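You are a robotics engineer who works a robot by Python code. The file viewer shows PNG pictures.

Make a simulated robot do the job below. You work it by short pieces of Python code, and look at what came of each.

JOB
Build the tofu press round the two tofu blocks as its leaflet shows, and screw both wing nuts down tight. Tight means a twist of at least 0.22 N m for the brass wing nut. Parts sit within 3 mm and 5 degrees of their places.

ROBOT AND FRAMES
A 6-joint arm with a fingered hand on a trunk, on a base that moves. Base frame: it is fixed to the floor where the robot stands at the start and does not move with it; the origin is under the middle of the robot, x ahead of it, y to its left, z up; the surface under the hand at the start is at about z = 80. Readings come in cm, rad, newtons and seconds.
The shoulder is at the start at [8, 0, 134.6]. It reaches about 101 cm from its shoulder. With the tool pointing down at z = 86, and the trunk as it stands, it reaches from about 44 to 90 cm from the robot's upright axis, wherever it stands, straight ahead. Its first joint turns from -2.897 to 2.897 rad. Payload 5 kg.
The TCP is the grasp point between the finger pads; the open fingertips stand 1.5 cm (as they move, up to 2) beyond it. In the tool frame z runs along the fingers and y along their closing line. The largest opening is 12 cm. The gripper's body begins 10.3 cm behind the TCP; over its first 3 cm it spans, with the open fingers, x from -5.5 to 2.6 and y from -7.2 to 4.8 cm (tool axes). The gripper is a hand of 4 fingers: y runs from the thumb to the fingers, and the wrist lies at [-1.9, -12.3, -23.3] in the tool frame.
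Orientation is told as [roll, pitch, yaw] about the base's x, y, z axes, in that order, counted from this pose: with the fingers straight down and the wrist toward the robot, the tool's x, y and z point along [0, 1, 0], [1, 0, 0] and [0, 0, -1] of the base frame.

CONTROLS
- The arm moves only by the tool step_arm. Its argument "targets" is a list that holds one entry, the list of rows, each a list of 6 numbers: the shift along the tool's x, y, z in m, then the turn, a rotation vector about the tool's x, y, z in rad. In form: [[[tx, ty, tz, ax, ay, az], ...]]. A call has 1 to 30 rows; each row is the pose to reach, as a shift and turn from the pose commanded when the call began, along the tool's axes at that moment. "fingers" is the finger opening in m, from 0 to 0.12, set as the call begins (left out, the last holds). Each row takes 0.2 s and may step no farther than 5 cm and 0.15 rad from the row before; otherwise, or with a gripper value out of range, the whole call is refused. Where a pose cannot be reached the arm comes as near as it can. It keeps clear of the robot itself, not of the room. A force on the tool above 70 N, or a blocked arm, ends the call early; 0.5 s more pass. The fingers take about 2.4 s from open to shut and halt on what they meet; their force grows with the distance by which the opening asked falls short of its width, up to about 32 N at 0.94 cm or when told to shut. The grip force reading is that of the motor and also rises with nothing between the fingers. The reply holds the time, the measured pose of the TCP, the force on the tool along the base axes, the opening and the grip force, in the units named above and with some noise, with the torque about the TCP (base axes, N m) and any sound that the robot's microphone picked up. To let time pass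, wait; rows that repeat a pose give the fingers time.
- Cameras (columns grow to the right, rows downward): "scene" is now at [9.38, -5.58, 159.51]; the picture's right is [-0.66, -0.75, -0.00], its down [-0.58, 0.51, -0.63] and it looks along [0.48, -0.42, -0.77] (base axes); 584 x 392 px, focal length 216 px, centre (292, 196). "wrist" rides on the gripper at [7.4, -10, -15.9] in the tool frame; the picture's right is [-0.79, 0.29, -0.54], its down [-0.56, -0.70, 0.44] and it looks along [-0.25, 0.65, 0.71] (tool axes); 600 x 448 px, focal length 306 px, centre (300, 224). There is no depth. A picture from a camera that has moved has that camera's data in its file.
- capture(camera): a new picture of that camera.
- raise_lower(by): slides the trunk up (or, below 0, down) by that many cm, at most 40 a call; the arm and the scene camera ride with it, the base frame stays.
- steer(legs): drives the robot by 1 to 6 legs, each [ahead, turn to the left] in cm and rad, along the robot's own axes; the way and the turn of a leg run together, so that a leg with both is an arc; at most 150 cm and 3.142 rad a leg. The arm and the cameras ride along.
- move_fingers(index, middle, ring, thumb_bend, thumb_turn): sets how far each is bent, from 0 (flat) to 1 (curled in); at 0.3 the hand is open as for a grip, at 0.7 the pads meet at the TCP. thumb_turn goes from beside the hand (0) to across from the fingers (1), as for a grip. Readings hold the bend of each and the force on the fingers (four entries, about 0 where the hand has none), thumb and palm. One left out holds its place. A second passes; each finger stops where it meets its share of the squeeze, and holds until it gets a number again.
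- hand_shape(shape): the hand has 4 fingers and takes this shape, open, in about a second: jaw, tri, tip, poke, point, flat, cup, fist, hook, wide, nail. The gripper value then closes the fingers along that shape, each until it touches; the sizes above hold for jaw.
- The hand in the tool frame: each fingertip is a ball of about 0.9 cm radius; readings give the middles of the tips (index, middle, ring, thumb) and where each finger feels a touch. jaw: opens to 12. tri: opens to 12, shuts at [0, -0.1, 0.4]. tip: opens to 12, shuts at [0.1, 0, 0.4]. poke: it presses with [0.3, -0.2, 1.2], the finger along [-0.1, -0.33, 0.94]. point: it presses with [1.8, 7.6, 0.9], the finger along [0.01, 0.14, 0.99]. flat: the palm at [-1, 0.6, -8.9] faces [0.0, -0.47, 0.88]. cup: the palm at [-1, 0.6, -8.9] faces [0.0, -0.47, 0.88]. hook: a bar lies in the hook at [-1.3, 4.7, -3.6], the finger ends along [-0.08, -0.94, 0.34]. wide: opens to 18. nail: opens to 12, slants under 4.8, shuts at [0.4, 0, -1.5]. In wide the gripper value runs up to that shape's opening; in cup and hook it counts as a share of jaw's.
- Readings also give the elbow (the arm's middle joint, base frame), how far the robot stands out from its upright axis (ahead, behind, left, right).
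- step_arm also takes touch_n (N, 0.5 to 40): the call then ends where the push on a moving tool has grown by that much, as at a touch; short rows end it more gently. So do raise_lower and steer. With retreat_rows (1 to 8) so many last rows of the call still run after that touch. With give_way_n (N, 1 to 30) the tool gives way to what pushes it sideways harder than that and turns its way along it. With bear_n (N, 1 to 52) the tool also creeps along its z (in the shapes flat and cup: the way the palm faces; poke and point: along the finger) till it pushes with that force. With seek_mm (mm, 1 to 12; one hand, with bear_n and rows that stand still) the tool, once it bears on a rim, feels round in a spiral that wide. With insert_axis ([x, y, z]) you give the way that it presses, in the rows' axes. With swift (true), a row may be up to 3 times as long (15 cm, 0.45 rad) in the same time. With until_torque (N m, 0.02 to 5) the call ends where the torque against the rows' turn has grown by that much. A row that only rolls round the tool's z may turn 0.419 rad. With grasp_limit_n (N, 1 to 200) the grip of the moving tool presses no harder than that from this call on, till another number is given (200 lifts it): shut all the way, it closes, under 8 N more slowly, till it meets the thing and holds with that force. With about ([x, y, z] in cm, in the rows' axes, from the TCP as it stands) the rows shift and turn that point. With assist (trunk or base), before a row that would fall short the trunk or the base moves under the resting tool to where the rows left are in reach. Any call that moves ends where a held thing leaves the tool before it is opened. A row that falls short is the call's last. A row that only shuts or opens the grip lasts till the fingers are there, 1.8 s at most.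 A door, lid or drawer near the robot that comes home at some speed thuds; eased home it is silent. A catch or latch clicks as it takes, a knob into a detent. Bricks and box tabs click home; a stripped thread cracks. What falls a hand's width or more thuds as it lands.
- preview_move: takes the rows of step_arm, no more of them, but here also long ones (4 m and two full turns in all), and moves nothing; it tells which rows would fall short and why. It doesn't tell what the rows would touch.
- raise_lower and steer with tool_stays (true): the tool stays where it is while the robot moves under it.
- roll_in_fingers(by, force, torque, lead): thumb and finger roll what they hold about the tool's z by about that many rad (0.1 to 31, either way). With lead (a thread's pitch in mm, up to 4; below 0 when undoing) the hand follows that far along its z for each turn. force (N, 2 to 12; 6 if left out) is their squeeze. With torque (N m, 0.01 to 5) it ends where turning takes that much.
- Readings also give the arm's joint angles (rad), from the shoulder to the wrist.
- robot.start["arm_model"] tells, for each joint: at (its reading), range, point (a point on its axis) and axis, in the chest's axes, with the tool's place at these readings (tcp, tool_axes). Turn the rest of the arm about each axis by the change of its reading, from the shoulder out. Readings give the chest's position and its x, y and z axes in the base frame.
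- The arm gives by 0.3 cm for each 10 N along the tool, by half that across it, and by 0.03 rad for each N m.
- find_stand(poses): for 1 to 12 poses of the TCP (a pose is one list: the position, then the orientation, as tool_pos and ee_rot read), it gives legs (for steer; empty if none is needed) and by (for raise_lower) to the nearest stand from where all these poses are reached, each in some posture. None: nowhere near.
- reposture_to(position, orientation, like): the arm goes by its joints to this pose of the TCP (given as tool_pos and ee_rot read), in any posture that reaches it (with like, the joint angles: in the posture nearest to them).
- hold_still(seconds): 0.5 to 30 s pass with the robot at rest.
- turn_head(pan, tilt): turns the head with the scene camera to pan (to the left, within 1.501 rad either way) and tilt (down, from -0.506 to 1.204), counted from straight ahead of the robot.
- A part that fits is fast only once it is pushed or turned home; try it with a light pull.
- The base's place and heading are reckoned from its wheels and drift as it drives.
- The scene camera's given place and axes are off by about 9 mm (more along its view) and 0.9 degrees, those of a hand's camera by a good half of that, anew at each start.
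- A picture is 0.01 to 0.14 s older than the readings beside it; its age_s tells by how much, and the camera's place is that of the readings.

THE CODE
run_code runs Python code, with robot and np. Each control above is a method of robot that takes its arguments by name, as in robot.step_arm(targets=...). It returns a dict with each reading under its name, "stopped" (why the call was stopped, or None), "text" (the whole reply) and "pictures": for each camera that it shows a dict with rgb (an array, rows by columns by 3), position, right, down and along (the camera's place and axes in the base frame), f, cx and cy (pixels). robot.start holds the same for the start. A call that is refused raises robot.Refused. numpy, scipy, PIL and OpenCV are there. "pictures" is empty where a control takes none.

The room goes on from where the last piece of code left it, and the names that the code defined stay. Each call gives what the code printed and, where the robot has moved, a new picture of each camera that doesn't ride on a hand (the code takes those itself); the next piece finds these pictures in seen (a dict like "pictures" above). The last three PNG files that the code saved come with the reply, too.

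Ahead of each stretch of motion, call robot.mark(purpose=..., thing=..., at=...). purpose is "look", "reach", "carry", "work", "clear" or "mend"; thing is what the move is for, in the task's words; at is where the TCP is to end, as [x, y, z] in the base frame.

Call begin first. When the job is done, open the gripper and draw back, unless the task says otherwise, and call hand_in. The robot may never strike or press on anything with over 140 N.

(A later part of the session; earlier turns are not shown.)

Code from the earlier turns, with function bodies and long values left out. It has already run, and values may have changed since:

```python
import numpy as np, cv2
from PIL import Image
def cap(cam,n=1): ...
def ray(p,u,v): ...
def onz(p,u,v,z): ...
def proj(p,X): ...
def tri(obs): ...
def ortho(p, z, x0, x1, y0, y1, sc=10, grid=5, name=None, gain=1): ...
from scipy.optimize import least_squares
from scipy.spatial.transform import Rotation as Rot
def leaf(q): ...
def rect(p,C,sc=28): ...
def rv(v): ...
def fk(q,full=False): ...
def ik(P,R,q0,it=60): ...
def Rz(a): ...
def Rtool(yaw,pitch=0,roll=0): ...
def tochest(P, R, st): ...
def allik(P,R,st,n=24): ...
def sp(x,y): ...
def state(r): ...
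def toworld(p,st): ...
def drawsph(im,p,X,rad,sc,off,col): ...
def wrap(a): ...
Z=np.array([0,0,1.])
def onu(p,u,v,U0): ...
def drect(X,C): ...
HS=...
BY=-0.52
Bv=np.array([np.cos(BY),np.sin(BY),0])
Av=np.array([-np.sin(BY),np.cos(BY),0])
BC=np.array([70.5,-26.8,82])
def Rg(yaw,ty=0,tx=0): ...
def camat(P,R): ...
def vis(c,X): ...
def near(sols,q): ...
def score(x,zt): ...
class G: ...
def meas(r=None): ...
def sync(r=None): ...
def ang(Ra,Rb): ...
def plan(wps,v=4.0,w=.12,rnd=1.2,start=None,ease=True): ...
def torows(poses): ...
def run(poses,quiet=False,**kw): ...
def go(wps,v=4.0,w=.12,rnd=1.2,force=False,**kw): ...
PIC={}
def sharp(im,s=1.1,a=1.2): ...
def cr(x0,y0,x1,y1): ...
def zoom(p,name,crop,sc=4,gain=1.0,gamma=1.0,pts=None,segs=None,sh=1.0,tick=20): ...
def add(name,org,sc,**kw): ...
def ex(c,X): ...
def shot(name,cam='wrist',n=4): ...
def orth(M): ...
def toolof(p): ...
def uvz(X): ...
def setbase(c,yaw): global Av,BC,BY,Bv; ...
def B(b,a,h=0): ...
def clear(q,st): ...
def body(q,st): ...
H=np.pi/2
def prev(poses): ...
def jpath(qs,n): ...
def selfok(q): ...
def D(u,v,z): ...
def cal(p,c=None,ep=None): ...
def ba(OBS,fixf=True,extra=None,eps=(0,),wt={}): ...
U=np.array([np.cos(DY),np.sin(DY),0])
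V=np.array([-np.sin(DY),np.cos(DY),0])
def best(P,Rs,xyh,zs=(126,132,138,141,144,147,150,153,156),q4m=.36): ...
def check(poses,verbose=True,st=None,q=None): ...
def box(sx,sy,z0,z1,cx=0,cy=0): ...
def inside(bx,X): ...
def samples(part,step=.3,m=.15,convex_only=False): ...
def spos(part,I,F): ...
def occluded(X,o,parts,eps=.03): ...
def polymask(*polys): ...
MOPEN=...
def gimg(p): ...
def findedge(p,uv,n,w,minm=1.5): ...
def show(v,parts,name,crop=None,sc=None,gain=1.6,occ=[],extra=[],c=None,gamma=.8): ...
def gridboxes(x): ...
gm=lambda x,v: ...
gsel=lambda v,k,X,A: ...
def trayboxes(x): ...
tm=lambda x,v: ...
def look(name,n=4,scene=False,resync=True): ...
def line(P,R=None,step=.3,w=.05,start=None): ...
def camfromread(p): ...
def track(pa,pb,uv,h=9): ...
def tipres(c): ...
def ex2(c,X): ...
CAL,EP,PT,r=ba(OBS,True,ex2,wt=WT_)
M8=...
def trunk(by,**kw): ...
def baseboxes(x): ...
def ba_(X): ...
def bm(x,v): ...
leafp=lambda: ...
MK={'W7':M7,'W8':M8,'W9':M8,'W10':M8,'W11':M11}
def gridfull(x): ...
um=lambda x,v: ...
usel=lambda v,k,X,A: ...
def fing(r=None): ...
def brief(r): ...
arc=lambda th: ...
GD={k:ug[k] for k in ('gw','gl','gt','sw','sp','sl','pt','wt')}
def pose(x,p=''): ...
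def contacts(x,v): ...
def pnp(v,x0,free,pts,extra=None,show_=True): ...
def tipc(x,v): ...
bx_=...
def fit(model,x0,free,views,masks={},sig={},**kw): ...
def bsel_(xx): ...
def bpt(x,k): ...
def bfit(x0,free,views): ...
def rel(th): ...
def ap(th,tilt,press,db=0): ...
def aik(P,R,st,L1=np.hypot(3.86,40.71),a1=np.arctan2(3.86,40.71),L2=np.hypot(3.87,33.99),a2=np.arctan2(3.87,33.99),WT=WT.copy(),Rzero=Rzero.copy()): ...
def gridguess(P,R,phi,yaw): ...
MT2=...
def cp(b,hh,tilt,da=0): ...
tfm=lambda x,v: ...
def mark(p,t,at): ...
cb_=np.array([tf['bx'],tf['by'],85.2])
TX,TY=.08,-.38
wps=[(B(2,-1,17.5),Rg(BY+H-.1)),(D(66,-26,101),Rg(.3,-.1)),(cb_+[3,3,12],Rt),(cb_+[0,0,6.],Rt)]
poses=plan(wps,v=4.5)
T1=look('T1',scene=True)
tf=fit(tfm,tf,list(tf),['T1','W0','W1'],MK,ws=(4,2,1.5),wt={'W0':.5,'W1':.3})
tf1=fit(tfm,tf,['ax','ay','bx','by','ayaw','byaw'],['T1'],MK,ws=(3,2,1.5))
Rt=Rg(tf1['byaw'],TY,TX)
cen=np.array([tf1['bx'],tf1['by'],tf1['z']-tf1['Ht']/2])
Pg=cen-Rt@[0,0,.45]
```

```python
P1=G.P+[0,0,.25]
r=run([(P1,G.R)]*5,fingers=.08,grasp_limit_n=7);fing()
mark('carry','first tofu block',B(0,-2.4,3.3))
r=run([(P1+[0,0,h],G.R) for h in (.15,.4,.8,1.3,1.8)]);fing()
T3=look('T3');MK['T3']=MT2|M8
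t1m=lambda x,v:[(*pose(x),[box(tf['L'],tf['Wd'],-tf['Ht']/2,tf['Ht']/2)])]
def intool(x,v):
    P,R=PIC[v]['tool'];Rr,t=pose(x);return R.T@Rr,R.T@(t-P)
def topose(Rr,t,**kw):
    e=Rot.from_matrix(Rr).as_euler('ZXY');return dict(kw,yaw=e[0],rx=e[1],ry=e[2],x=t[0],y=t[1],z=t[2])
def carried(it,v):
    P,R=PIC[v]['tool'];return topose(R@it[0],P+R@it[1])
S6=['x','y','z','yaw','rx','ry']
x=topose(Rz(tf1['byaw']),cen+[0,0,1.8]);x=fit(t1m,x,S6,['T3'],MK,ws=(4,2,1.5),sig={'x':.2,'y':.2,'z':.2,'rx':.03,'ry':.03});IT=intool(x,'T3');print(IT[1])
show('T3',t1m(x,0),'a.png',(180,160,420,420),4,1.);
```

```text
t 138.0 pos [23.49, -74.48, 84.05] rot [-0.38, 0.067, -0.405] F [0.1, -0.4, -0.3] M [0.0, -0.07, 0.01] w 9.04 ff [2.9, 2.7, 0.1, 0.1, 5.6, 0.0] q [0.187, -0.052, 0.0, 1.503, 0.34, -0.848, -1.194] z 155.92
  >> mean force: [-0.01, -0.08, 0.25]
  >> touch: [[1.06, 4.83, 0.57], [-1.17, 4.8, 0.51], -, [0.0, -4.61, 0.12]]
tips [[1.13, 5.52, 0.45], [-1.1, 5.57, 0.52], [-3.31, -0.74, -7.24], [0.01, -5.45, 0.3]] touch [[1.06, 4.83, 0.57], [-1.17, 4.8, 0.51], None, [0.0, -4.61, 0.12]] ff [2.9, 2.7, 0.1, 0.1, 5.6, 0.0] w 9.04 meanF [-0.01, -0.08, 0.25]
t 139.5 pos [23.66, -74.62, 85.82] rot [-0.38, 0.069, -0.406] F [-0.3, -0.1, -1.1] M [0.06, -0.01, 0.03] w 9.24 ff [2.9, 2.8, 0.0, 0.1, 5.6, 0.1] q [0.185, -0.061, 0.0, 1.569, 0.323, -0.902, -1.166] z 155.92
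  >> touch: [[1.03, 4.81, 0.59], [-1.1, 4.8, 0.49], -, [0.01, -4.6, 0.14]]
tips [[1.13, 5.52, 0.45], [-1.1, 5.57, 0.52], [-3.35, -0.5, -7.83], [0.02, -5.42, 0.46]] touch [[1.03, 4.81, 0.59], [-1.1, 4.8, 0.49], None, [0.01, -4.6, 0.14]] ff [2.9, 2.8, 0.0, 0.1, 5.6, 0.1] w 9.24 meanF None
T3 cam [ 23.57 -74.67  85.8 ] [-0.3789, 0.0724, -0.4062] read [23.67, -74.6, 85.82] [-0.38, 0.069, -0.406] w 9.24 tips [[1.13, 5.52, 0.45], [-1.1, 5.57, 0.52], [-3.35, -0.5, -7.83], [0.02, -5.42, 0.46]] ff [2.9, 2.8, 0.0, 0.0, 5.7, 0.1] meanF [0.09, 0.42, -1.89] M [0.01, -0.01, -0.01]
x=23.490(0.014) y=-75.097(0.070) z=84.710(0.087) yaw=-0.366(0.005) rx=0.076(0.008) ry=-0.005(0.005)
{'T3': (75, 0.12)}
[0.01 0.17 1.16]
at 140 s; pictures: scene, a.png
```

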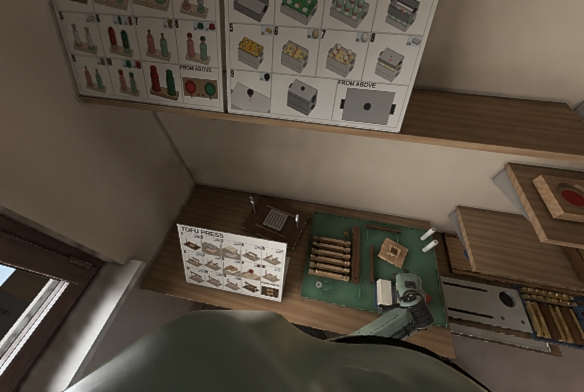

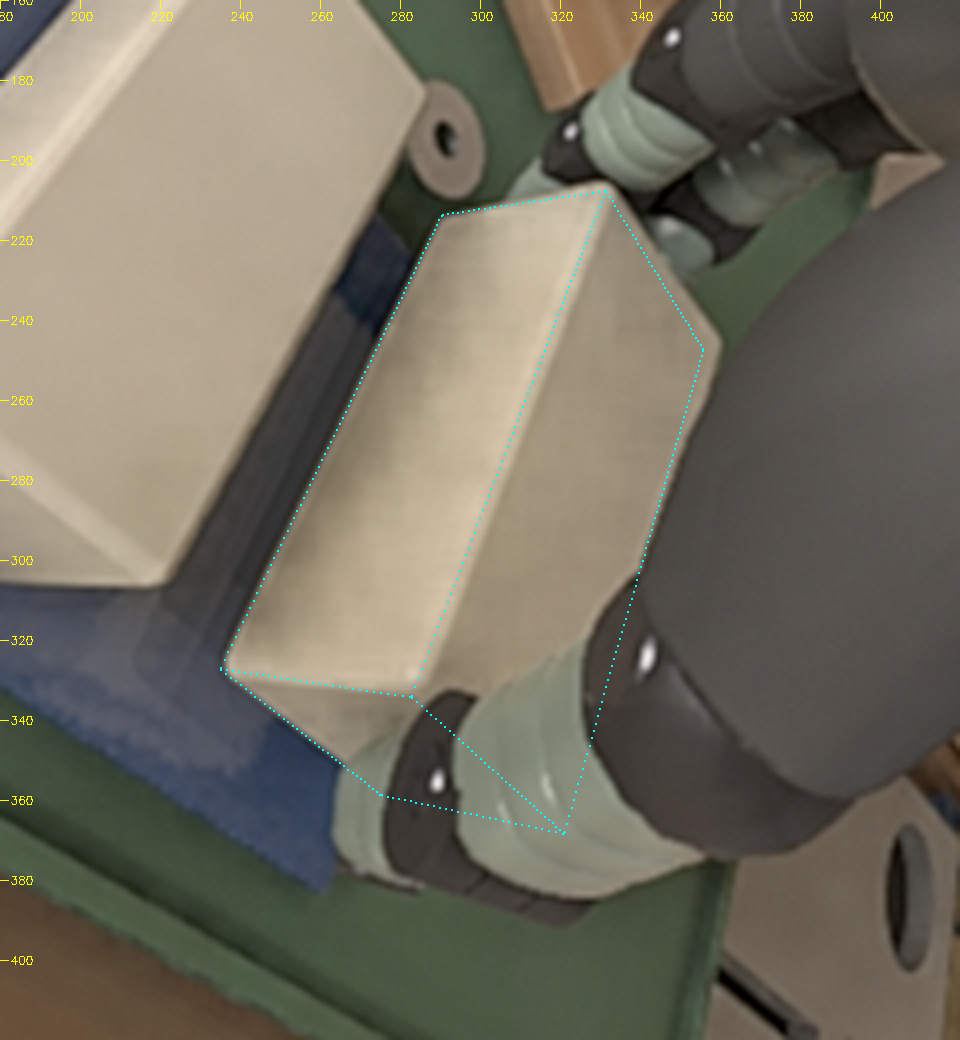

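```python
HANDREG=polymask([(245,385),(262,330),(300,290),(295,200),(400,120),(425,112),(600,135),(600,430),(490,300),(400,370),(335,410),(270,425)])
def wmask(v,th=.052,er=2):
    f=cv2.GaussianBlur(PIC[v]['rgbf'],(0,0),.8);warm=((f[...,0]-f[...,2])/(f.sum(2)+10)>th)&(f[...,0]>f[...,1]*1.02)
    warm=cv2.morphologyEx(warm.astype(np.uint8),cv2.MORPH_OPEN,np.ones((3,3),np.uint8))
    return HANDREG&~(cv2.dilate(warm,cv2.getStructuringElement(cv2.MORPH_ELLIPSE,(2*er+1,2*er+1)))>0)
MK['T3']=wmask('T3')
x=topose(Rz(tf1['byaw']),cen+[0,0,1.8]);x=fit(t1m,x,S6,['T3'],MK,ws=(3,2,1.5),sig={'x':.1,'y':.1,'z':.1,'rx':.02,'ry':.02});IT=intool(x,'T3');print(IT[1],pose(x)[1]-cen)
a=show('T3',t1m(x,0),None,(200,180,400,400),4,1.);m=cv2.resize(MK['T3'][180:400,200:400].astype(np.uint8)*255,None,fx=4,fy=4,interpolation=0)
Image.fromarray(np.hstack([a,np.dstack([m]*3)])).save('a.png')
```

```text
x=23.395(0.015) y=-74.621(0.030) z=85.247(0.028) yaw=-0.374(0.003) rx=-0.022(0.004) ry=0.001(0.004)
{'T3': (125, 0.21)}
[ 0.19 -0.14  0.53] [-0.06 -0.02  1.78]
at 140 s; pictures: a.png
```

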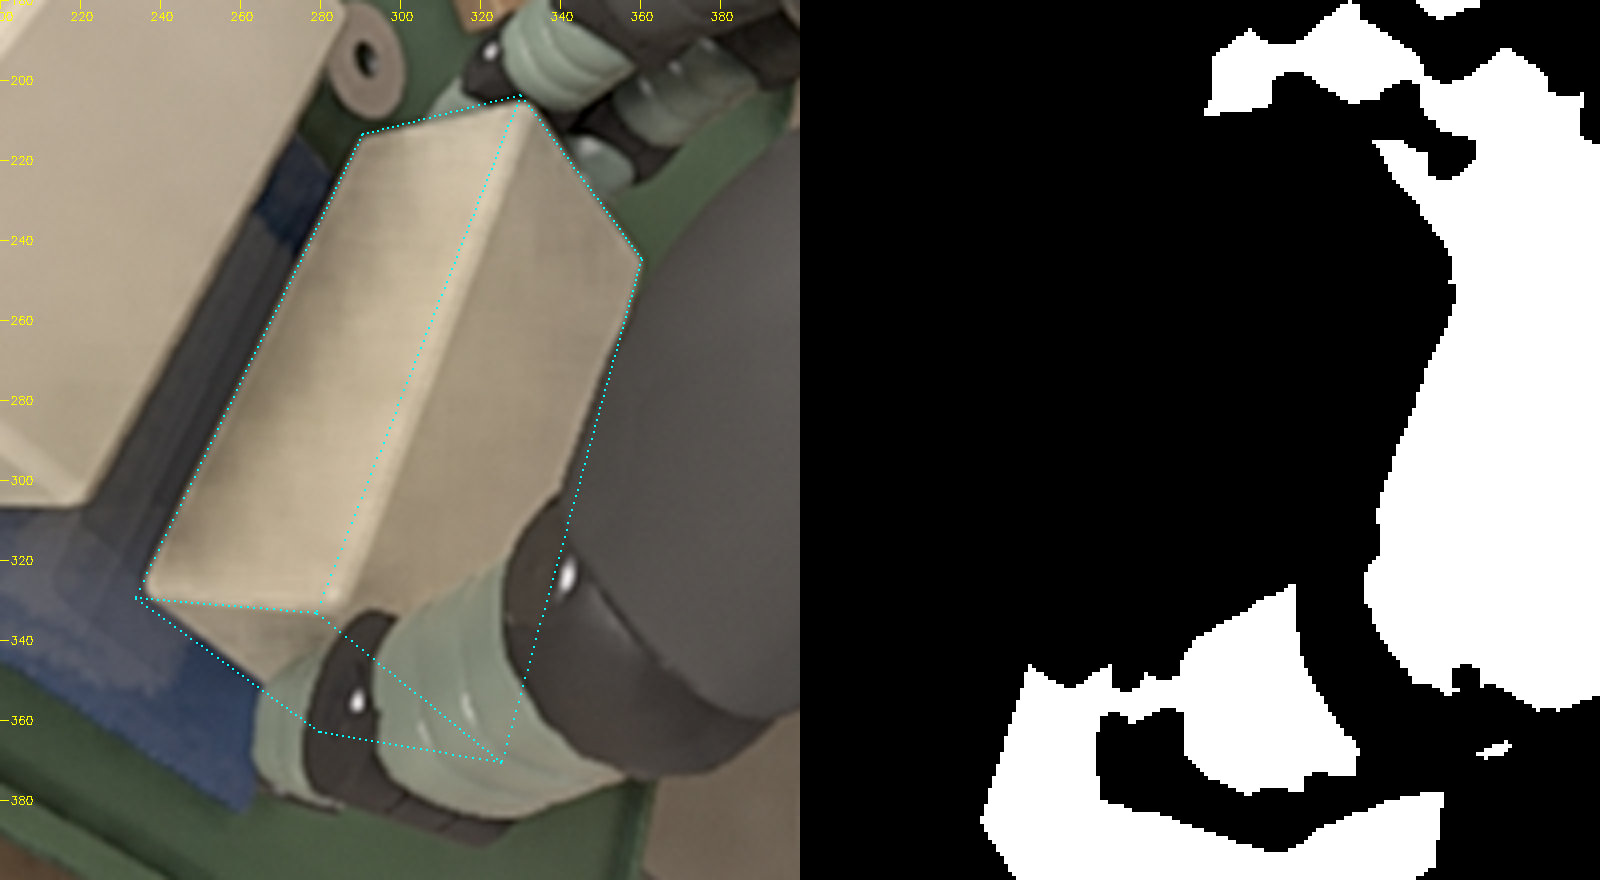

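```python
def fit(model,x0,free,views,masks={},ws=(3,2,1.5),occl=lambda v:[],sig={},sel=None,step=.3,verbose=True,wt={},convex_only=False,minm=2.,extra=None):
    s_={k:(.15 if k[-3:]=='yaw' or k[-2:] in('rx','ry') else 1.0) for k in free};s_.update(sig);sig=s_
    x=dict(x0);cm={v:cal(PIC[v]) for v in views}
    for w in ws:
        ms=[]
        for v in views:
            cam=cm[v];parts=model(x,v)
            for k,pt in enumerate(parts):
                I,F,A=samples(pt,step,convex_only=convex_only);X=spos(pt,I,F);uv=proj(cam,X);T=pt[0].T[A]
                d=proj(cam,X+.05*T)-uv;L=np.linalg.norm(d,axis=1);n=np.c_[-d[:,1],d[:,0]]/np.maximum(L,1e-9)[:,None]
                ok=(uv[:,0]>3)&(uv[:,0]<2*cam['cx']-4)&(uv[:,1]>3)&(uv[:,1]<2*cam['cy']-4)&((X-cam['position'])@cam['along']>3)&~occluded(X,cam['position'],parts+occl(v))
                m=masks.get(v,MOPEN if cam['cx']==300 else None)
                if m is not None: ii=np.clip(uv.astype(int),0,[599,447]);ok&=~m[ii[:,1],ii[:,0]]
                if sel: ok&=sel(v,k,(X-pt[1])@pt[0],A)
                if ok.sum()==0: continue
                I,F,uv,n=I[ok],F[ok],uv[ok],n[ok];off,mag=findedge(PIC[v],uv,n,w,minm);g=mag>0
                if g.sum(): ms.append((v,k,I[g],F[g],uv[g]+n[g]*off[g,None],n[g],np.minimum(mag[g]/12,1)**.5*wt.get(v,1)))
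        fs=max(.35,w/5)
        def res(z,raw=False):
            y=dict(x);y.update(zip(free,z));pm={v:model(y,v) for v in views}
            o=[((proj(cm[v],spos(pm[v][k],I,F))-p)*n).sum(1)*(1 if raw else wgt) for v,k,I,F,p,n,wgt in ms]
            if raw: return o
            e=np.concatenate(o) if o else np.zeros(0);e=.5*np.sign(e)*fs*np.sqrt(np.log1p((e/fs)**2))
            return np.r_[e,[(y[k]-x0[k])/sig[k] for k in free],extra(y) if extra else []]
        r=least_squares(res,[x[k] for k in free],max_nfev=30,x_scale=[sig[k] for k in free]);rr=res(r.x,True);x.update(zip(free,r.x))
    if verbose:
        sd=np.sqrt(np.diag(np.linalg.pinv(r.jac.T@r.jac)))
        print(' '.join('%s=%.3f(%.3f)'%(k,x[k],s) for k,s in zip(free,sd)),{v:(sum(len(e) for e,m in zip(rr,ms) if m[0]==v),round(float(np.median(np.abs(np.concatenate([e for e,m in zip(rr,ms) if m[0]==v]+[[.3]])))),2)) for v in views})
    G.ms=ms;return x
def touchcon(v,axis,half,s=.04):
    P,R=PIC[v]['tool'];ts=[P+R@np.array(t) for t in (PIC[v]['r'].get('touch') or []) if t is not None]
    def f(x):
        Rr,t=pose(x);return np.array([(abs(((p-t)@Rr)[axis])-half)/s for p in ts])
    return f
def wmask(v,th=.062,er=2):
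    f=cv2.GaussianBlur(PIC[v]['rgbf'],(0,0),.8);warm=((f[...,0]-f[...,2])/(f.sum(2)+25)>th)&(f[...,0]>f[...,1]*1.02)
    warm=cv2.morphologyEx(warm.astype(np.uint8),cv2.MORPH_OPEN,np.ones((3,3),np.uint8))
    return HANDREG&~(cv2.dilate(warm,cv2.getStructuringElement(cv2.MORPH_ELLIPSE,(2*er+1,2*er+1)))>0)
def sil(model,x):   # keep silhouette edges of a single convex box
    def f(v,k,X,A):
        pt=model(x,v)[k];c=(cal(PIC[v])['position']-pt[1])@pt[0];b=np.array(pt[2][0]);cnt=0
        for ax in range(3):
            cnt=cnt+((np.abs(X[:,ax]-b[0,ax])<1e-3)&(c[ax]<b[0,ax]))+((np.abs(X[:,ax]-b[1,ax])<1e-3)&(c[ax]>b[1,ax]))*1
        return cnt==1
    return f
MK['T3']=wmask('T3');x0=topose(Rz(tf1['byaw']),cen+[0,0,1.8])
x=fit(t1m,x0,S6,['T3'],MK,sig={'x':.15,'y':.15,'z':.1,'rx':.02,'ry':.02},sel=sil(t1m,x0),extra=touchcon('T3',0,4.68));IT=intool(x,'T3');print(IT[1],pose(x)[1]-cen)
def toolfor(Rr,t,it): R=Rr@it[0].T;return t-R@it[1],R
setbase([67.78,-28.65,82.78],-0.609)
Pp,Rp=toolfor(Rz(BY),B(0,-2.4,1.02+1.8),IT);print(ba_(Pp))
wps=[(G.P+[0,0,6],G.R),(D(62,-35,101),Rg(-.45,TY,TX)),(np.r_[B(1.5,-13)[:2],101.5],Rp),(Pp+[0,0,14.5]+.5*Bv+.5*Av,Rp),(Pp+[0,0,4],Rp)]
poses=plan(wps,v=3,rnd=1.5);check(poses);check(line(Pp,Rp,start=poses[-1]),q=np.array([-1.2,.4,0,.9,-.7,-1,1]))
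print(np.array([((PT['rodR']-P)@R) for P,R in poses[-14:]]).T)
```

```text
x=23.629(0.030) y=-74.712(0.060) z=85.258(0.063) yaw=-0.389(0.019) rx=0.001(0.019) ry=0.001(0.016) {'T3': (67, 0.39)}
[0.19 0.11 0.5 ] [ 0.18 -0.11  1.79]
[-0.07 -2.39  3.36]
rows 30 max dq 0.11 clear leaflet/wall [3.2 8.6] min q4 0.96 |q6| 0.92-1.57 qend [-1.33  0.48  0.    0.96 -0.67 -1.32  0.83]
rows 14 max dq 0.31 clear leaflet/wall [1.2 9. ] min q4 0.74 |q6| 1.19-1.31 qend [-1.33  0.53  0.    0.74 -0.71 -1.19  0.93]
[[ 13.99  11.44   8.81   6.14   3.46   0.66  -2.2   -4.91  -7.12  -8.67  -9.73 -10.53 -11.01 -11.17]
 [  2.57   1.53   0.58  -0.24  -0.7   -0.78  -0.53  -0.24  -0.05   0.    -0.06  -0.12  -0.15  -0.17]
 [ -0.79   0.38   1.58   2.78   3.87   4.88   5.78   6.44   6.02   4.42   1.72  -0.62  -2.    -2.48]]
at 140 s; pictures: none, as the robot has not moved
```

```python
r=run(poses,touch_n=None) if False else run(poses);fing()
T4=look('T4',scene=True);MK['T4']=wmask('T4')
x0=carried(IT,'T4');x=fit(t1m,x0,S6,['T4'],MK,sig={'x':.15,'y':.15,'z':.1,'rx':.02,'ry':.02,'yaw':.02},sel=sil(t1m,x0),extra=touchcon('T4',0,4.68));print(intool(x,'T4')[1],ba_(pose(x)[1]))
gpl=dict(GD,x=BC[0],y=BC[1],z=BC[2]+1.02,yaw=BY+H,rx=0,ry=0)
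show('T4',t1m(x,0)+um(gpl,0)+bm(bx_,0),'a.png',(60,120,420,448),3.3,1.5);zoom(PIC['T4s'],'b.png',(220,170,340,290),9,1.6,.8);
```

```text
t 146.4 pos [66.33, -30.27, 89.82] rot [-0.379, 0.07, -0.628] F [1.2, -0.4, -0.8] M [0.01, 0.01, 0.03] w 9.24 ff [3.0, 2.7, 0.0, 0.0, 5.6, 0.0] q [-1.337, 0.489, 0.0, 0.939, -0.677, -1.312, 0.841] z 155.92
  >> touch: [[1.26, 4.84, 0.6], [-1.15, 4.88, 0.42], -, [0.06, -4.59, 0.07]]
tips [[1.17, 5.46, 0.45], [-1.08, 5.5, 0.44], [-3.35, -0.5, -7.83], [0.02, -5.42, 0.46]] touch [[1.26, 4.84, 0.6], [-1.15, 4.88, 0.42], None, [0.06, -4.59, 0.07]] ff [3.0, 2.7, 0.0, 0.0, 5.6, 0.0] w 9.24 meanF None
T4 cam [ 66.5  -30.3   89.99] [-0.3793, 0.0725, -0.6291] read [66.31, -30.28, 89.81] [-0.379, 0.072, -0.628] w 9.24 tips [[1.17, 5.46, 0.45], [-1.08, 5.5, 0.44], [-3.35, -0.5, -7.83], [0.02, -5.42, 0.46]] ff [2.9, 2.7, 0.0, 0.1, 5.6, 0.0] meanF [-0.08, -0.05, -1.74] M [-0.02, -0.02, 0.01]
x=66.531(0.041) y=-30.324(0.057) z=89.421(0.068) yaw=-0.609(0.014) rx=0.001(0.019) ry=0.006(0.015) {'T4': (76, 0.53)}
[0.21 0.08 0.53] [-0.07 -2.09  6.64]
at 147 s; pictures: scene, a.png, b.png
```

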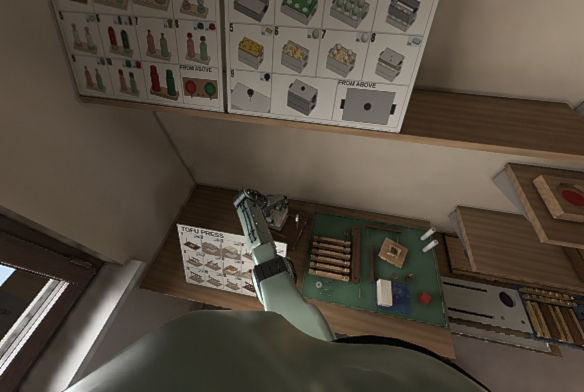

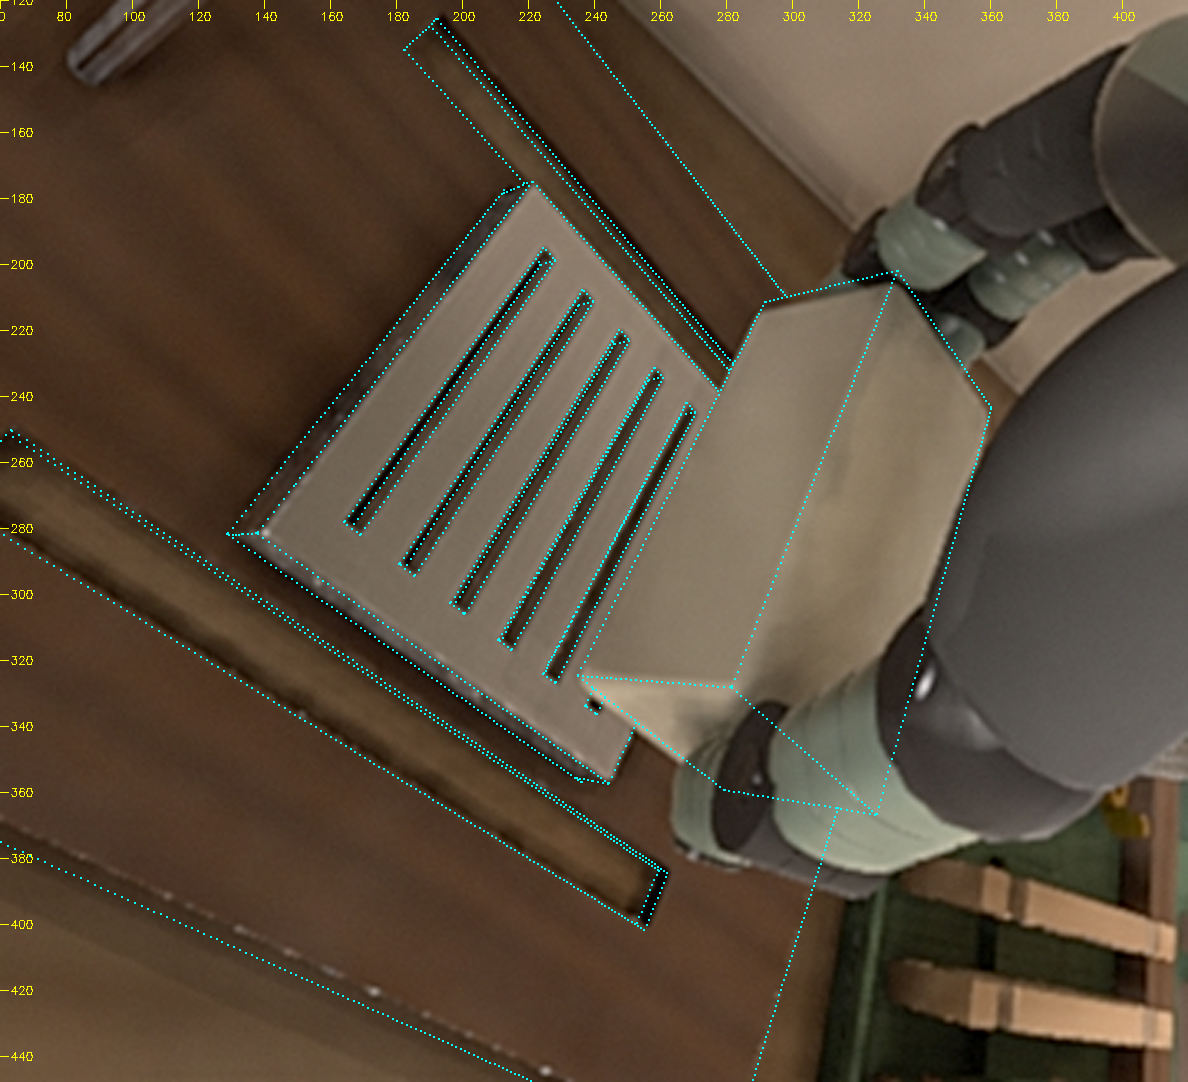

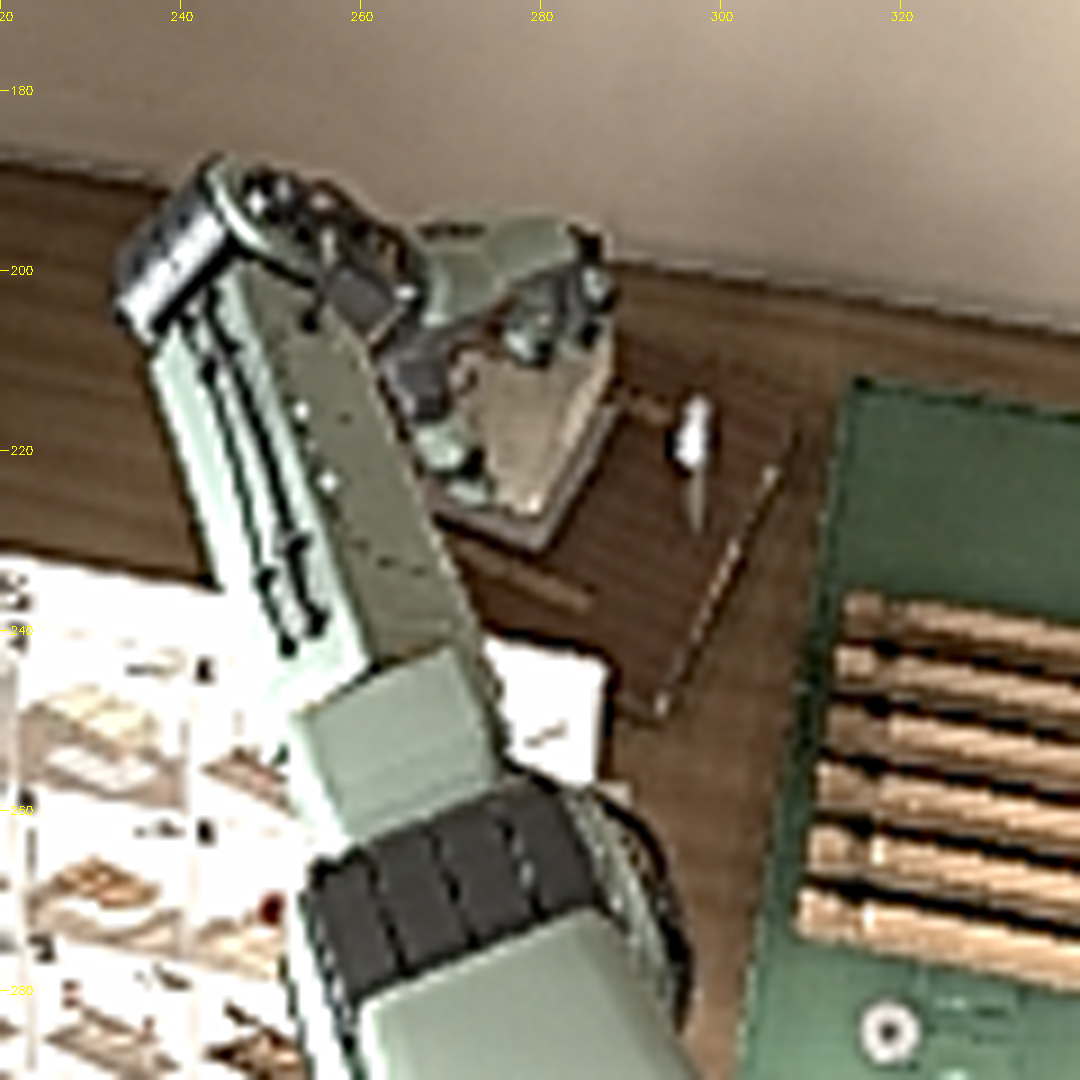

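```python
def gridreg(v,occ=[],mask=None):
    m=dict(MK);m[v]=MT2|M8 if mask is None else mask
    g=fit(um,gpl,['x','y','yaw'],[v],m,ws=(2,1.5,1.2),occl=lambda v:occ,sel=lambda v,k,X,A:X[:,2]>-.01);print('grid seen at',ba_(pose(g)[1]),round(g['yaw']-H-BY,4));return g
g4=gridreg('T4',t1m(x,0));IT=intool(x,'T4')
Pp,Rp=toolfor(Rz(BY),pose(g4)[1]-2.38*Av+1.8*Z,IT);print(Pp-G.P,ang(Rp,G.R))
run(plan([(Pp+[0,0,.7],Rp)],v=1.2),touch_n=4,quiet=True)
r=run(line(Pp-[0,0,.5],step=.12),touch_n=2.2);fing()
T5=look('T5');MK['T5']=wmask('T5')
x0=carried(IT,'T5');x=fit(t1m,x0,S6,['T5'],MK,sig={'x':.15,'y':.15,'z':.1,'rx':.02,'ry':.02,'yaw':.02},sel=sil(t1m,x0),extra=touchcon('T5',0,4.68));print(intool(x,'T5')[1],ba_(pose(x)[1]))
g5=gridreg('T5',t1m(x,0))
show('T5',t1m(x,0)+um(g5,0),'a.png',(130,130,400,400),4,1.5);
```

```text
x=67.776(0.020) y=-28.710(0.016) yaw=0.961(0.004) {'T4': (359, 0.16)}
grid seen at [ 0.03 -0.05  1.02] -0.0012
[-0.12 -0.33 -3.82] 0.006333502546631817
t 150.4 pos [66.34, -30.71, 86.39] rot [-0.386, 0.061, -0.628] F [0.9, -0.6, -1.7] M [-0.05, 0.04, 0.01] w 8.94 ff [2.7, 3.0, 0.0, 0.1, 5.8, 0.0] q [-1.335, 0.527, 0.0, 0.763, -0.717, -1.206, 0.935] z 155.92
  >> touch: [[1.11, 4.83, 0.49], [-1.1, 4.82, 0.46], -, [-0.11, -4.63, 0.16]]
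  >> stopped in row 5: the force on the tool changed by as much as was asked; the commanded pose now lies on the row's line, as far along as the tool got
tips [[1.04, 5.54, 0.52], [-1.08, 5.5, 0.44], [-3.35, -0.5, -7.83], [-0.11, -5.39, 0.36]] touch [[1.11, 4.83, 0.49], [-1.1, 4.82, 0.46], None, [-0.11, -4.63, 0.16]] ff [2.7, 3.0, 0.0, 0.1, 5.8, 0.0] w 8.94 meanF None
T5 cam [ 66.47 -30.65  86.41] [-0.3852, 0.0615, -0.6281] read [66.34, -30.71, 86.4] [-0.386, 0.061, -0.628] w 8.94 tips [[1.04, 5.54, 0.52], [-1.08, 5.5, 0.44], [-3.35, -0.5, -7.83], [-0.11, -5.39, 0.36]] ff [2.7, 3.0, 0.0, 0.1, 5.8, 0.0] meanF [0.06, -0.07, -1.2] M [0.0, 0.0, 0.04]
x=66.490(0.037) y=-30.717(0.055) z=85.800(0.063) yaw=-0.590(0.013) rx=-0.004(0.019) ry=-0.003(0.015) {'T5': (81, 0.45)}
[0.19 0.09 0.58] [ 0.12 -2.43  3.02]
x=67.831(0.022) y=-28.557(0.018) yaw=0.960(0.006) {'T5': (225, 0.24)}
grid seen at [-0.01  0.11  1.02] -0.0014
at 151 s; pictures: scene, a.png
```

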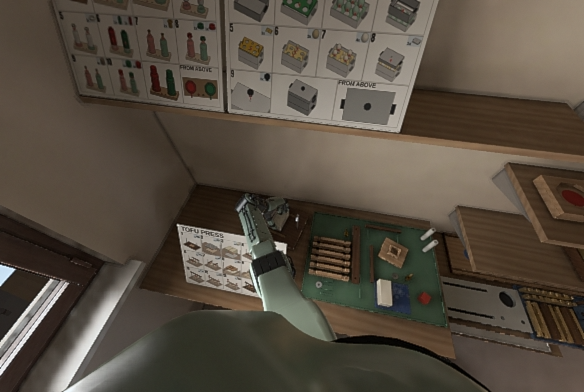

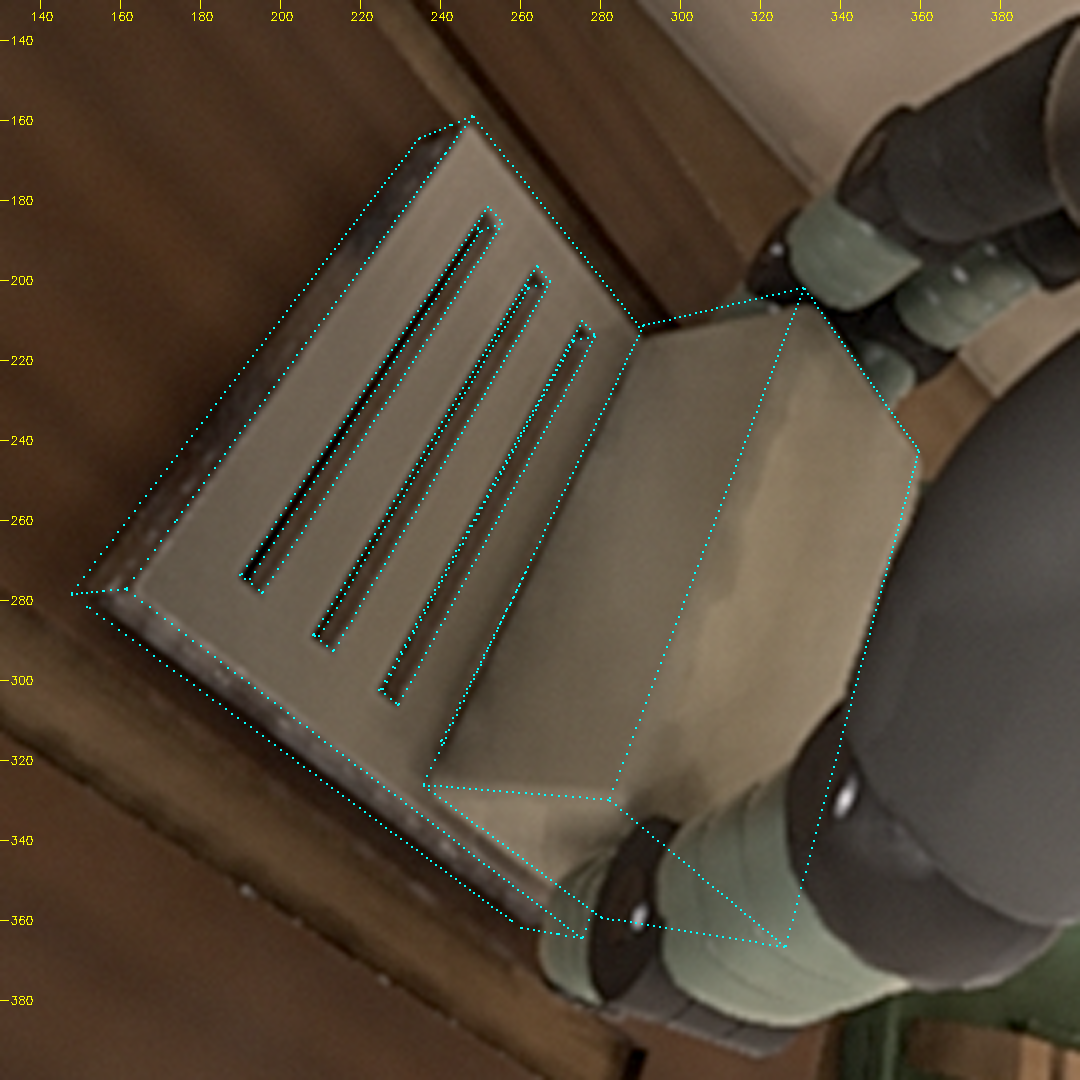

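```python
import inspect
print(list(PIC.keys()))
print(PT)
print(tf,tf1,IT,TX,TY,bx_,gpl)
zoom(PIC['T5'],'a.png',(0,0,600,448),2,1.5,.8)
```

```text
['W0', 'S2', 'W1', 'W2', 'S3', 'W3', 'S4', 'S0', 'S1', 'W4', 'W5', 'W5s', 'W6', 'W6s', 'W7', 'W7s', 'W8', 'W9', 'W10', 'W11', 'W11s', 'W12', 'W13', 'W13s', 'W14', 'W14s', 'W15', 'W15s', 'W16', 'W16s', 'W17', 'W17s', 'W18', 'W19', 'W20', 'W21', 'W21s', 'W22', 'W22s', 'W23', 'W24', 'W25', 'T1', 'T1s', 'T2', 'T3', 'T4', 'T4s', 'T5']
{'wash1': array([ 34.31, -42.47,  81.45]), 'hN': array([ 33.8 , -58.59,  82.31]), 'hF': array([ 55.81, -67.17,  82.28]), 'trayFL': array([ 31.37, -33.94,  81.25]), 'foot': array([ 48.63, -32.65,  80.39]), 'bFR': array([ 51.35, -34.46,  82.78]), 'bBR': array([ 67.94, -45.85,  82.77]), 'gFL': array([ 59.7 , -47.87,  82.17]), 'gBL': array([ 68.38, -51.94,  82.19]), 'gBR': array([ 64.27, -60.7 ,  82.18]), 'gFR': array([ 55.62, -56.58,  82.14]), 't1a': array([ 30.9 , -67.49,  85.5 ]), 't1b': array([ 29.23, -71.53,  85.5 ]), 't2a': array([ 28.3 , -74.25,  85.5 ]), 't2b': array([ 26.57, -78.35,  85.5 ]), 'nut2': array([ 29.93, -81.34,  81.89]), 'nut1': array([ 54.94, -61.67,  81.88]), 'mat1': array([ 21.34, -62.96,  81.85]), 'mat2': array([ 16.45, -75.62,  81.84]), 'rodR': array([ 61.05, -38.4 ,  96.59]), 'rodRf': array([ 61.05, -38.34,  82.8 ]), 'lid2': array([ 41.75, -87.46,  82.1 ]), 'wash2': array([ 31.8 , -76.31,  80.98]), 'rodL': array([ 74.67, -18.92,  96.59]), 'lTR': array([ 44.77, -31.14, 106.55]), 'rodLf': array([ 74.68, -18.93,  82.8 ]), 'lBL': array([45.99, 13.67, 80.25]), 'lBR': array([ 30.79, -25.61,  80.25]), 'lTL': array([ 59.85,   8.19, 106.55]), 'sl1': array([ 45.72, -97.48,  90.6 ]), 'sl2': array([ 40.21, -95.51,  90.61]), 'deskBR': array([  55.65, -111.35,   76.29]), 'trayBL': array([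 70.43, -49.44,  80.81])}
{'L': np.float64(9.265280020290719), 'Wd': np.float64(4.4413386284812955), 'Ht': np.float64(3.612625875708109), 'z': np.float64(85.27518125625569), 'ax': np.float64(25.92955099554687), 'ay': np.float64(-67.85670846105918), 'ayaw': np.float64(-0.37537919364660677), 'bx': np.float64(23.44582557752262), 'by': np.float64(-74.60424847915812), 'byaw': np.float64(-0.37448111026243946)} {'L': np.float64(9.265280020290719), 'Wd': np.float64(4.4413386284812955), 'Ht': np.float64(3.612625875708109), 'z': np.float64(85.27518125625569), 'ax': np.float64(25.93261230503883), 'ay': np.float64(-67.86082648158052), 'ayaw': np.float64(-0.3754058071517992), 'bx': np.float64(23.450509078468844), 'by': np.float64(-74.60484000134683), 'byaw': np.float64(-0.3739961330209665)} (array([[-0.01,  0.93, -0.37],
       [ 1.  , -0.02, -0.07],
       [-0.07, -0.37, -0.93]]), array([0.21, 0.08, 0.53])) 0.08 -0.38 {'x': np.float64(67.75640607036924), 'y': np.float64(-28.664240168966028), 'z': 82.78, 'yaw': np.float64(-0.6103655608490304), 'W': np.float64(20.25709457400109), 'L': np.float64(28.29519862331711), 'T': 2.4, 'pw': np.float64(9.69775958921595), 'pl': np.float64(9.81062711527919), 'pd': 0.33, 'gb': np.float64(6.054584843363789), 'grw': np.float64(1.2921718469553312), 'grl': np.float64(17.11826051298812)} {'gw': 9.63, 'gl': 9.65, 'gt': 1.4, 'sw': 0.4, 'sp': 1.385, 'sl': 7.58, 'pt': 0.55, 'wt': np.float64(0.2927788102833925), 'x': np.float64(67.78), 'y': np.float64(-28.65), 'z': np.float64(83.8), 'yaw': 0.9617963267948966, 'rx': 0, 'ry': 0}
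at 151 s; pictures: a.png
```

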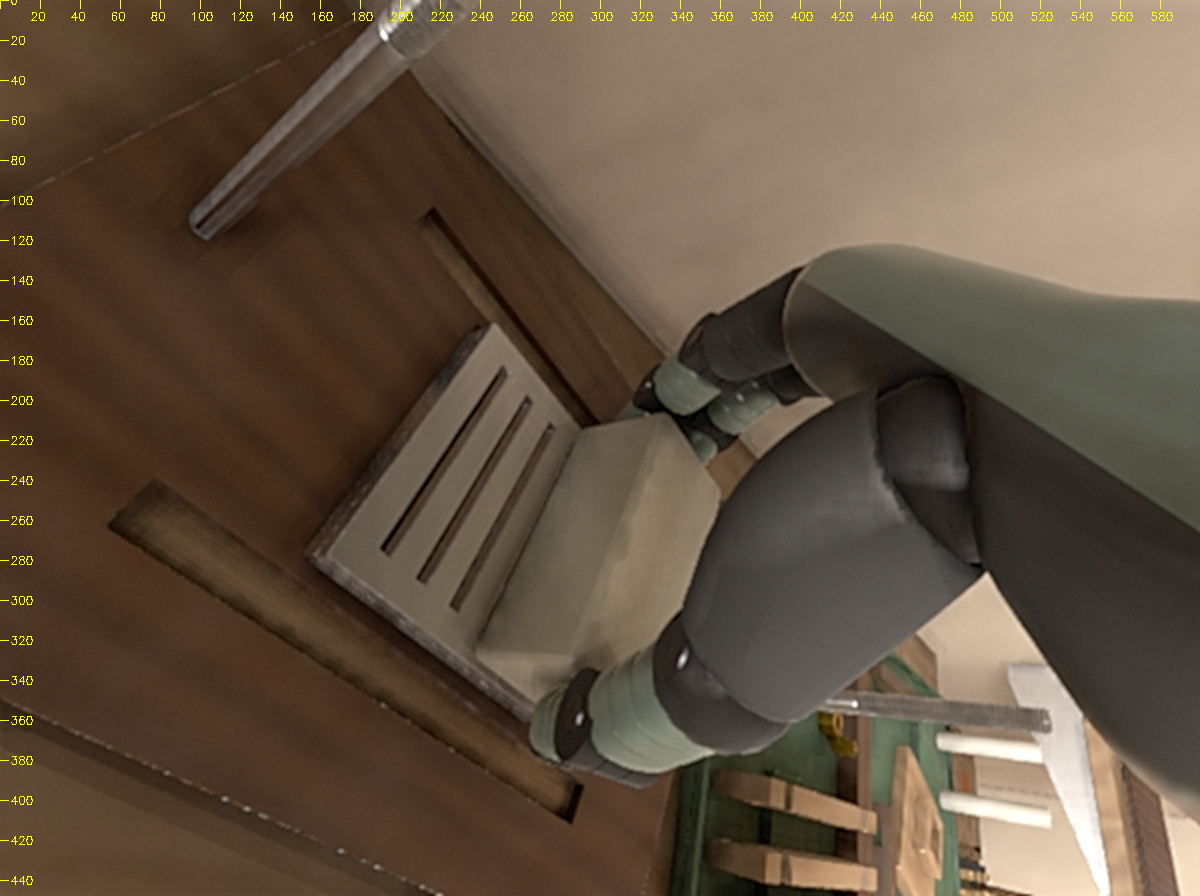

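```python
Pt=G.P+0.12*Av-0.03*Bv-0.2*Z
mark('carry','first tofu block',Pt)
r=run(line(Pt,step=.1))
look('T6')
x=carried(IT,'T6');print(x,ba_(pose(x)[1]))
MK['T6']=MT2|M8
x=fit(t1m,x,['x','y','z','yaw','rx','ry'],['T6'],MK,ws=(3,2,1.5),sig={'x':.2,'y':.2,'z':.2,'rx':.03,'ry':.03,'yaw':.03},extra=touchcon('T6',0,tf['L']/2))
print(ba_(pose(x)[1]),x['yaw']-BY)
g=gridreg('T6',t1m(x,0))
show('T6',t1m(x,0)+um(g,0),'a.png')
```

```text
t 151.7 pos [66.38, -30.45, 86.51] rot [-0.385, 0.059, -0.628] F [0.8, -1.3, 2.4] M [-0.02, -0.02, -0.05] w 8.92 ff [2.8, 3.6, 0.0, 0.0, 5.3, 0.0] q [-1.337, 0.529, 0.0, 0.757, -0.721, -1.203, 0.942] z 155.92
  >> touch: [[1.05, 4.82, 0.51], [-1.09, 4.82, 0.43], -, [-0.08, -4.65, 0.2]]
T6 cam [ 66.37 -30.52  86.35] [-0.3863, 0.0619, -0.6282] read [66.36, -30.44, 86.53] [-0.385, 0.059, -0.628] w 9.09 tips [[1.04, 5.54, 0.52], [-1.08, 5.5, 0.44], [-3.35, -0.5, -7.83], [-0.16, -5.4, 0.41]] ff [2.9, 3.7, 0.1, 0.1, 5.2, 0.0] meanF [1.02, -1.11, 2.97] M [-0.01, -0.06, 0.03]
{'yaw': np.float64(-0.6078594833407129), 'rx': np.float64(-0.0057555245143183775), 'ry': np.float64(-0.004266002110445699), 'x': np.float64(66.40096139276481), 'y': np.float64(-30.549938113612843), 'z': np.float64(85.77871271383272)} [-0.04 -2.35  3.  ]
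x=66.502(0.057) y=-30.632(0.096) z=85.848(0.134) yaw=-0.568(0.014) rx=0.004(0.017) ry=-0.023(0.018) {'T6': (64, 0.29)}
[ 0.09 -2.36  3.07] 0.04077935690215462
x=67.795(0.025) y=-28.533(0.019) yaw=0.962(0.006) {'T6': (216, 0.24)}
grid seen at [-0.05  0.1   1.02] 0.0001
at 152 s; pictures: scene, a.png
```

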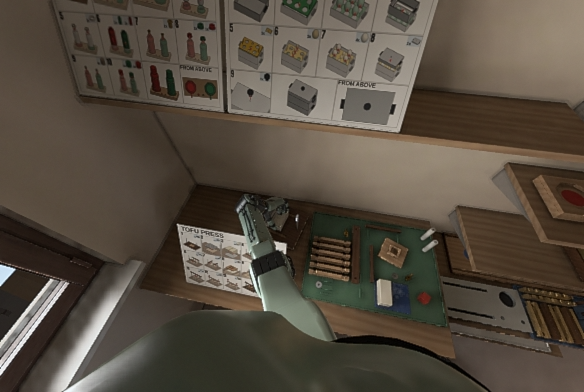

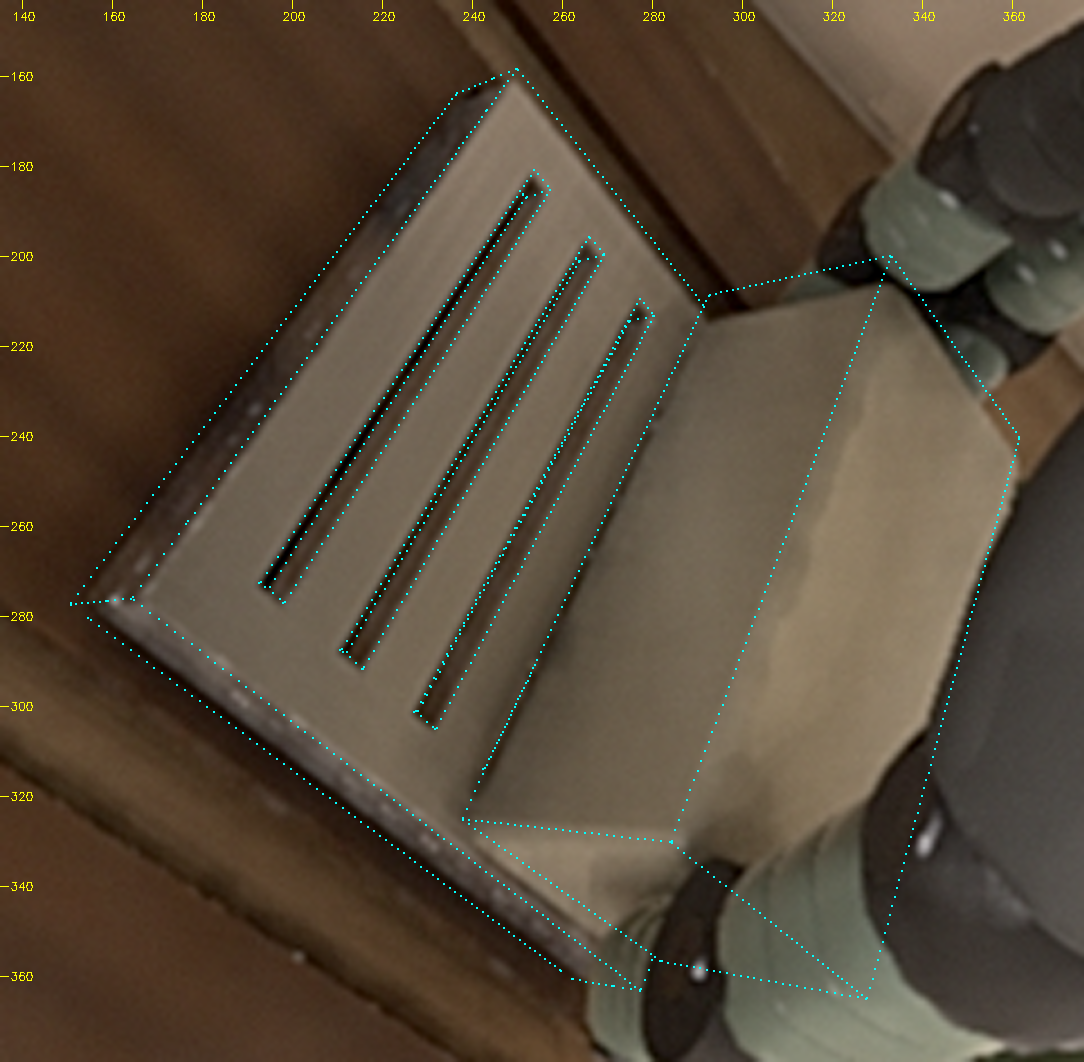

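```python
R2=Rg(tf['ayaw'],-.3,.06)
c2=np.array([tf['ax'],tf['ay'],tf['z']-tf['Ht']/2])
Pg=c2-R2@np.array([0,0,.45])+.15*Z
print(Pg,uvz(Pg))
wps=[(G.P+[0,0,5],G.R),(B(-1.5,-2.5,18.5),Rg(BY,-.38,.08)),(D(55,-30,103),Rg(-.5,-.3,.06)),(Pg+[0,0,11]+2*V,R2)]
ps=plan(wps,4.5,.12,1.0);check(ps)
q,st=state(G.last)
for P,R in ps:
    q=near(aik(P,R,st),q);X,rad=body(q,st)
    rod=min((np.linalg.norm(X-np.array([*PT['rodR'][:2],z]),axis=1)-rad).min() for z in np.arange(83,96.7,1))
    print(P,ba_(P),np.round(clear(q,st),1),round(rod,1))
print(HS)
```

```text
[ 26.   -67.74  84.05] [ 48.85 -53.66  84.05]
column close at row 12 [-0.58 -0.28  0.    2.22 -0.21 -1.32 -0.18]
column close at row 13 [-0.41 -0.29  0.    2.19 -0.09 -1.25 -0.36]
column close at row 14 [-0.24 -0.29  0.    2.14  0.03 -1.2  -0.56]
column close at row 15 [-0.08 -0.26  0.    2.07  0.15 -1.18 -0.75]
rows 18 max dq 0.20 clear leaflet/wall [1.7 9. ] min q4 0.81 |q6| 1.18-1.64 qend [ 0.06 -0.22  0.    1.99  0.25 -1.18 -0.92]
[ 66.37 -30.52  87.41] [-0.08 -2.34  4.63] [1.7 9. ] 7.4
[ 66.27 -30.47  90.62] [-0.2  -2.35  7.84] [3.3 9.1] 7.6
[ 65.91 -30.27  94.93] [-0.6  -2.4  12.15] [5.8 9.5] 8.4
[ 65.12 -30.21  98.97] [-1.29 -2.8  16.19] [ 8.  10.2] 10.1
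[ 63.05 -31.4  101.16] [-2.31 -4.96 18.38] [ 9.1 11.7] 10.2
[ 59.67 -33.82 101.66] [-3.69 -8.88 18.88] [ 9.1 14. ] 8.8
[ 56.18 -36.37 101.9 ] [ -5.1  -12.97  19.12] [ 7.6 16.4] 8.6
[ 52.62 -38.97 102.15] [ -6.53 -17.14  19.37] [ 5.5 18.8] 9.9
[ 49.13 -41.52 102.39] [ -7.94 -21.22  19.61] [ 5.3 21.1] 12.3
[ 45.64 -44.06 102.63] [ -9.34 -25.31  19.85] [ 6.6 23.5] 15.4
[ 42.15 -46.72 102.76] [-10.68 -29.48  19.98] [ 7.8 25.8] 19.0
[ 39.18 -49.61 102.16] [-11.47 -33.56  19.38] [ 9.7 27.5] 22.1
[ 36.59 -52.88 100.81] [-11.72 -37.72  18.03] [12.1 28.7] 25.1
[ 34.12 -56.13  99.37] [-11.89 -41.79  16.59] [15.3 29.9] 28.3
[ 31.61 -59.45  97.9 ] [-12.05 -45.95  15.12] [19. 31.] 31.7
[ 29.15 -62.69  96.46] [-12.21 -50.02  13.68] [22.9 32.1] 35.3
[ 27.33 -65.09  95.4 ] [-12.33 -53.03  12.62] [25.7 32.9] 38.0
[ 26.73 -65.88  95.05] [-12.37 -54.02  12.27] [26.7 33.2] 38.9
[[ -1.5  -7.5 -17.3   4.3]
 [ -1.5  -3.5 -13.    4.5]
 [ -1.5   0.   -9.5   4.3]
 [ -1.5   3.5  -6.    3.3]
 [  0.   -4.   -7.    2.2]
 [  7.4 -10.  -15.9   3. ]
 [  3.5  -9.  -16.5   2.5]]
at 152 s; pictures: none, as the robot has not moved
```

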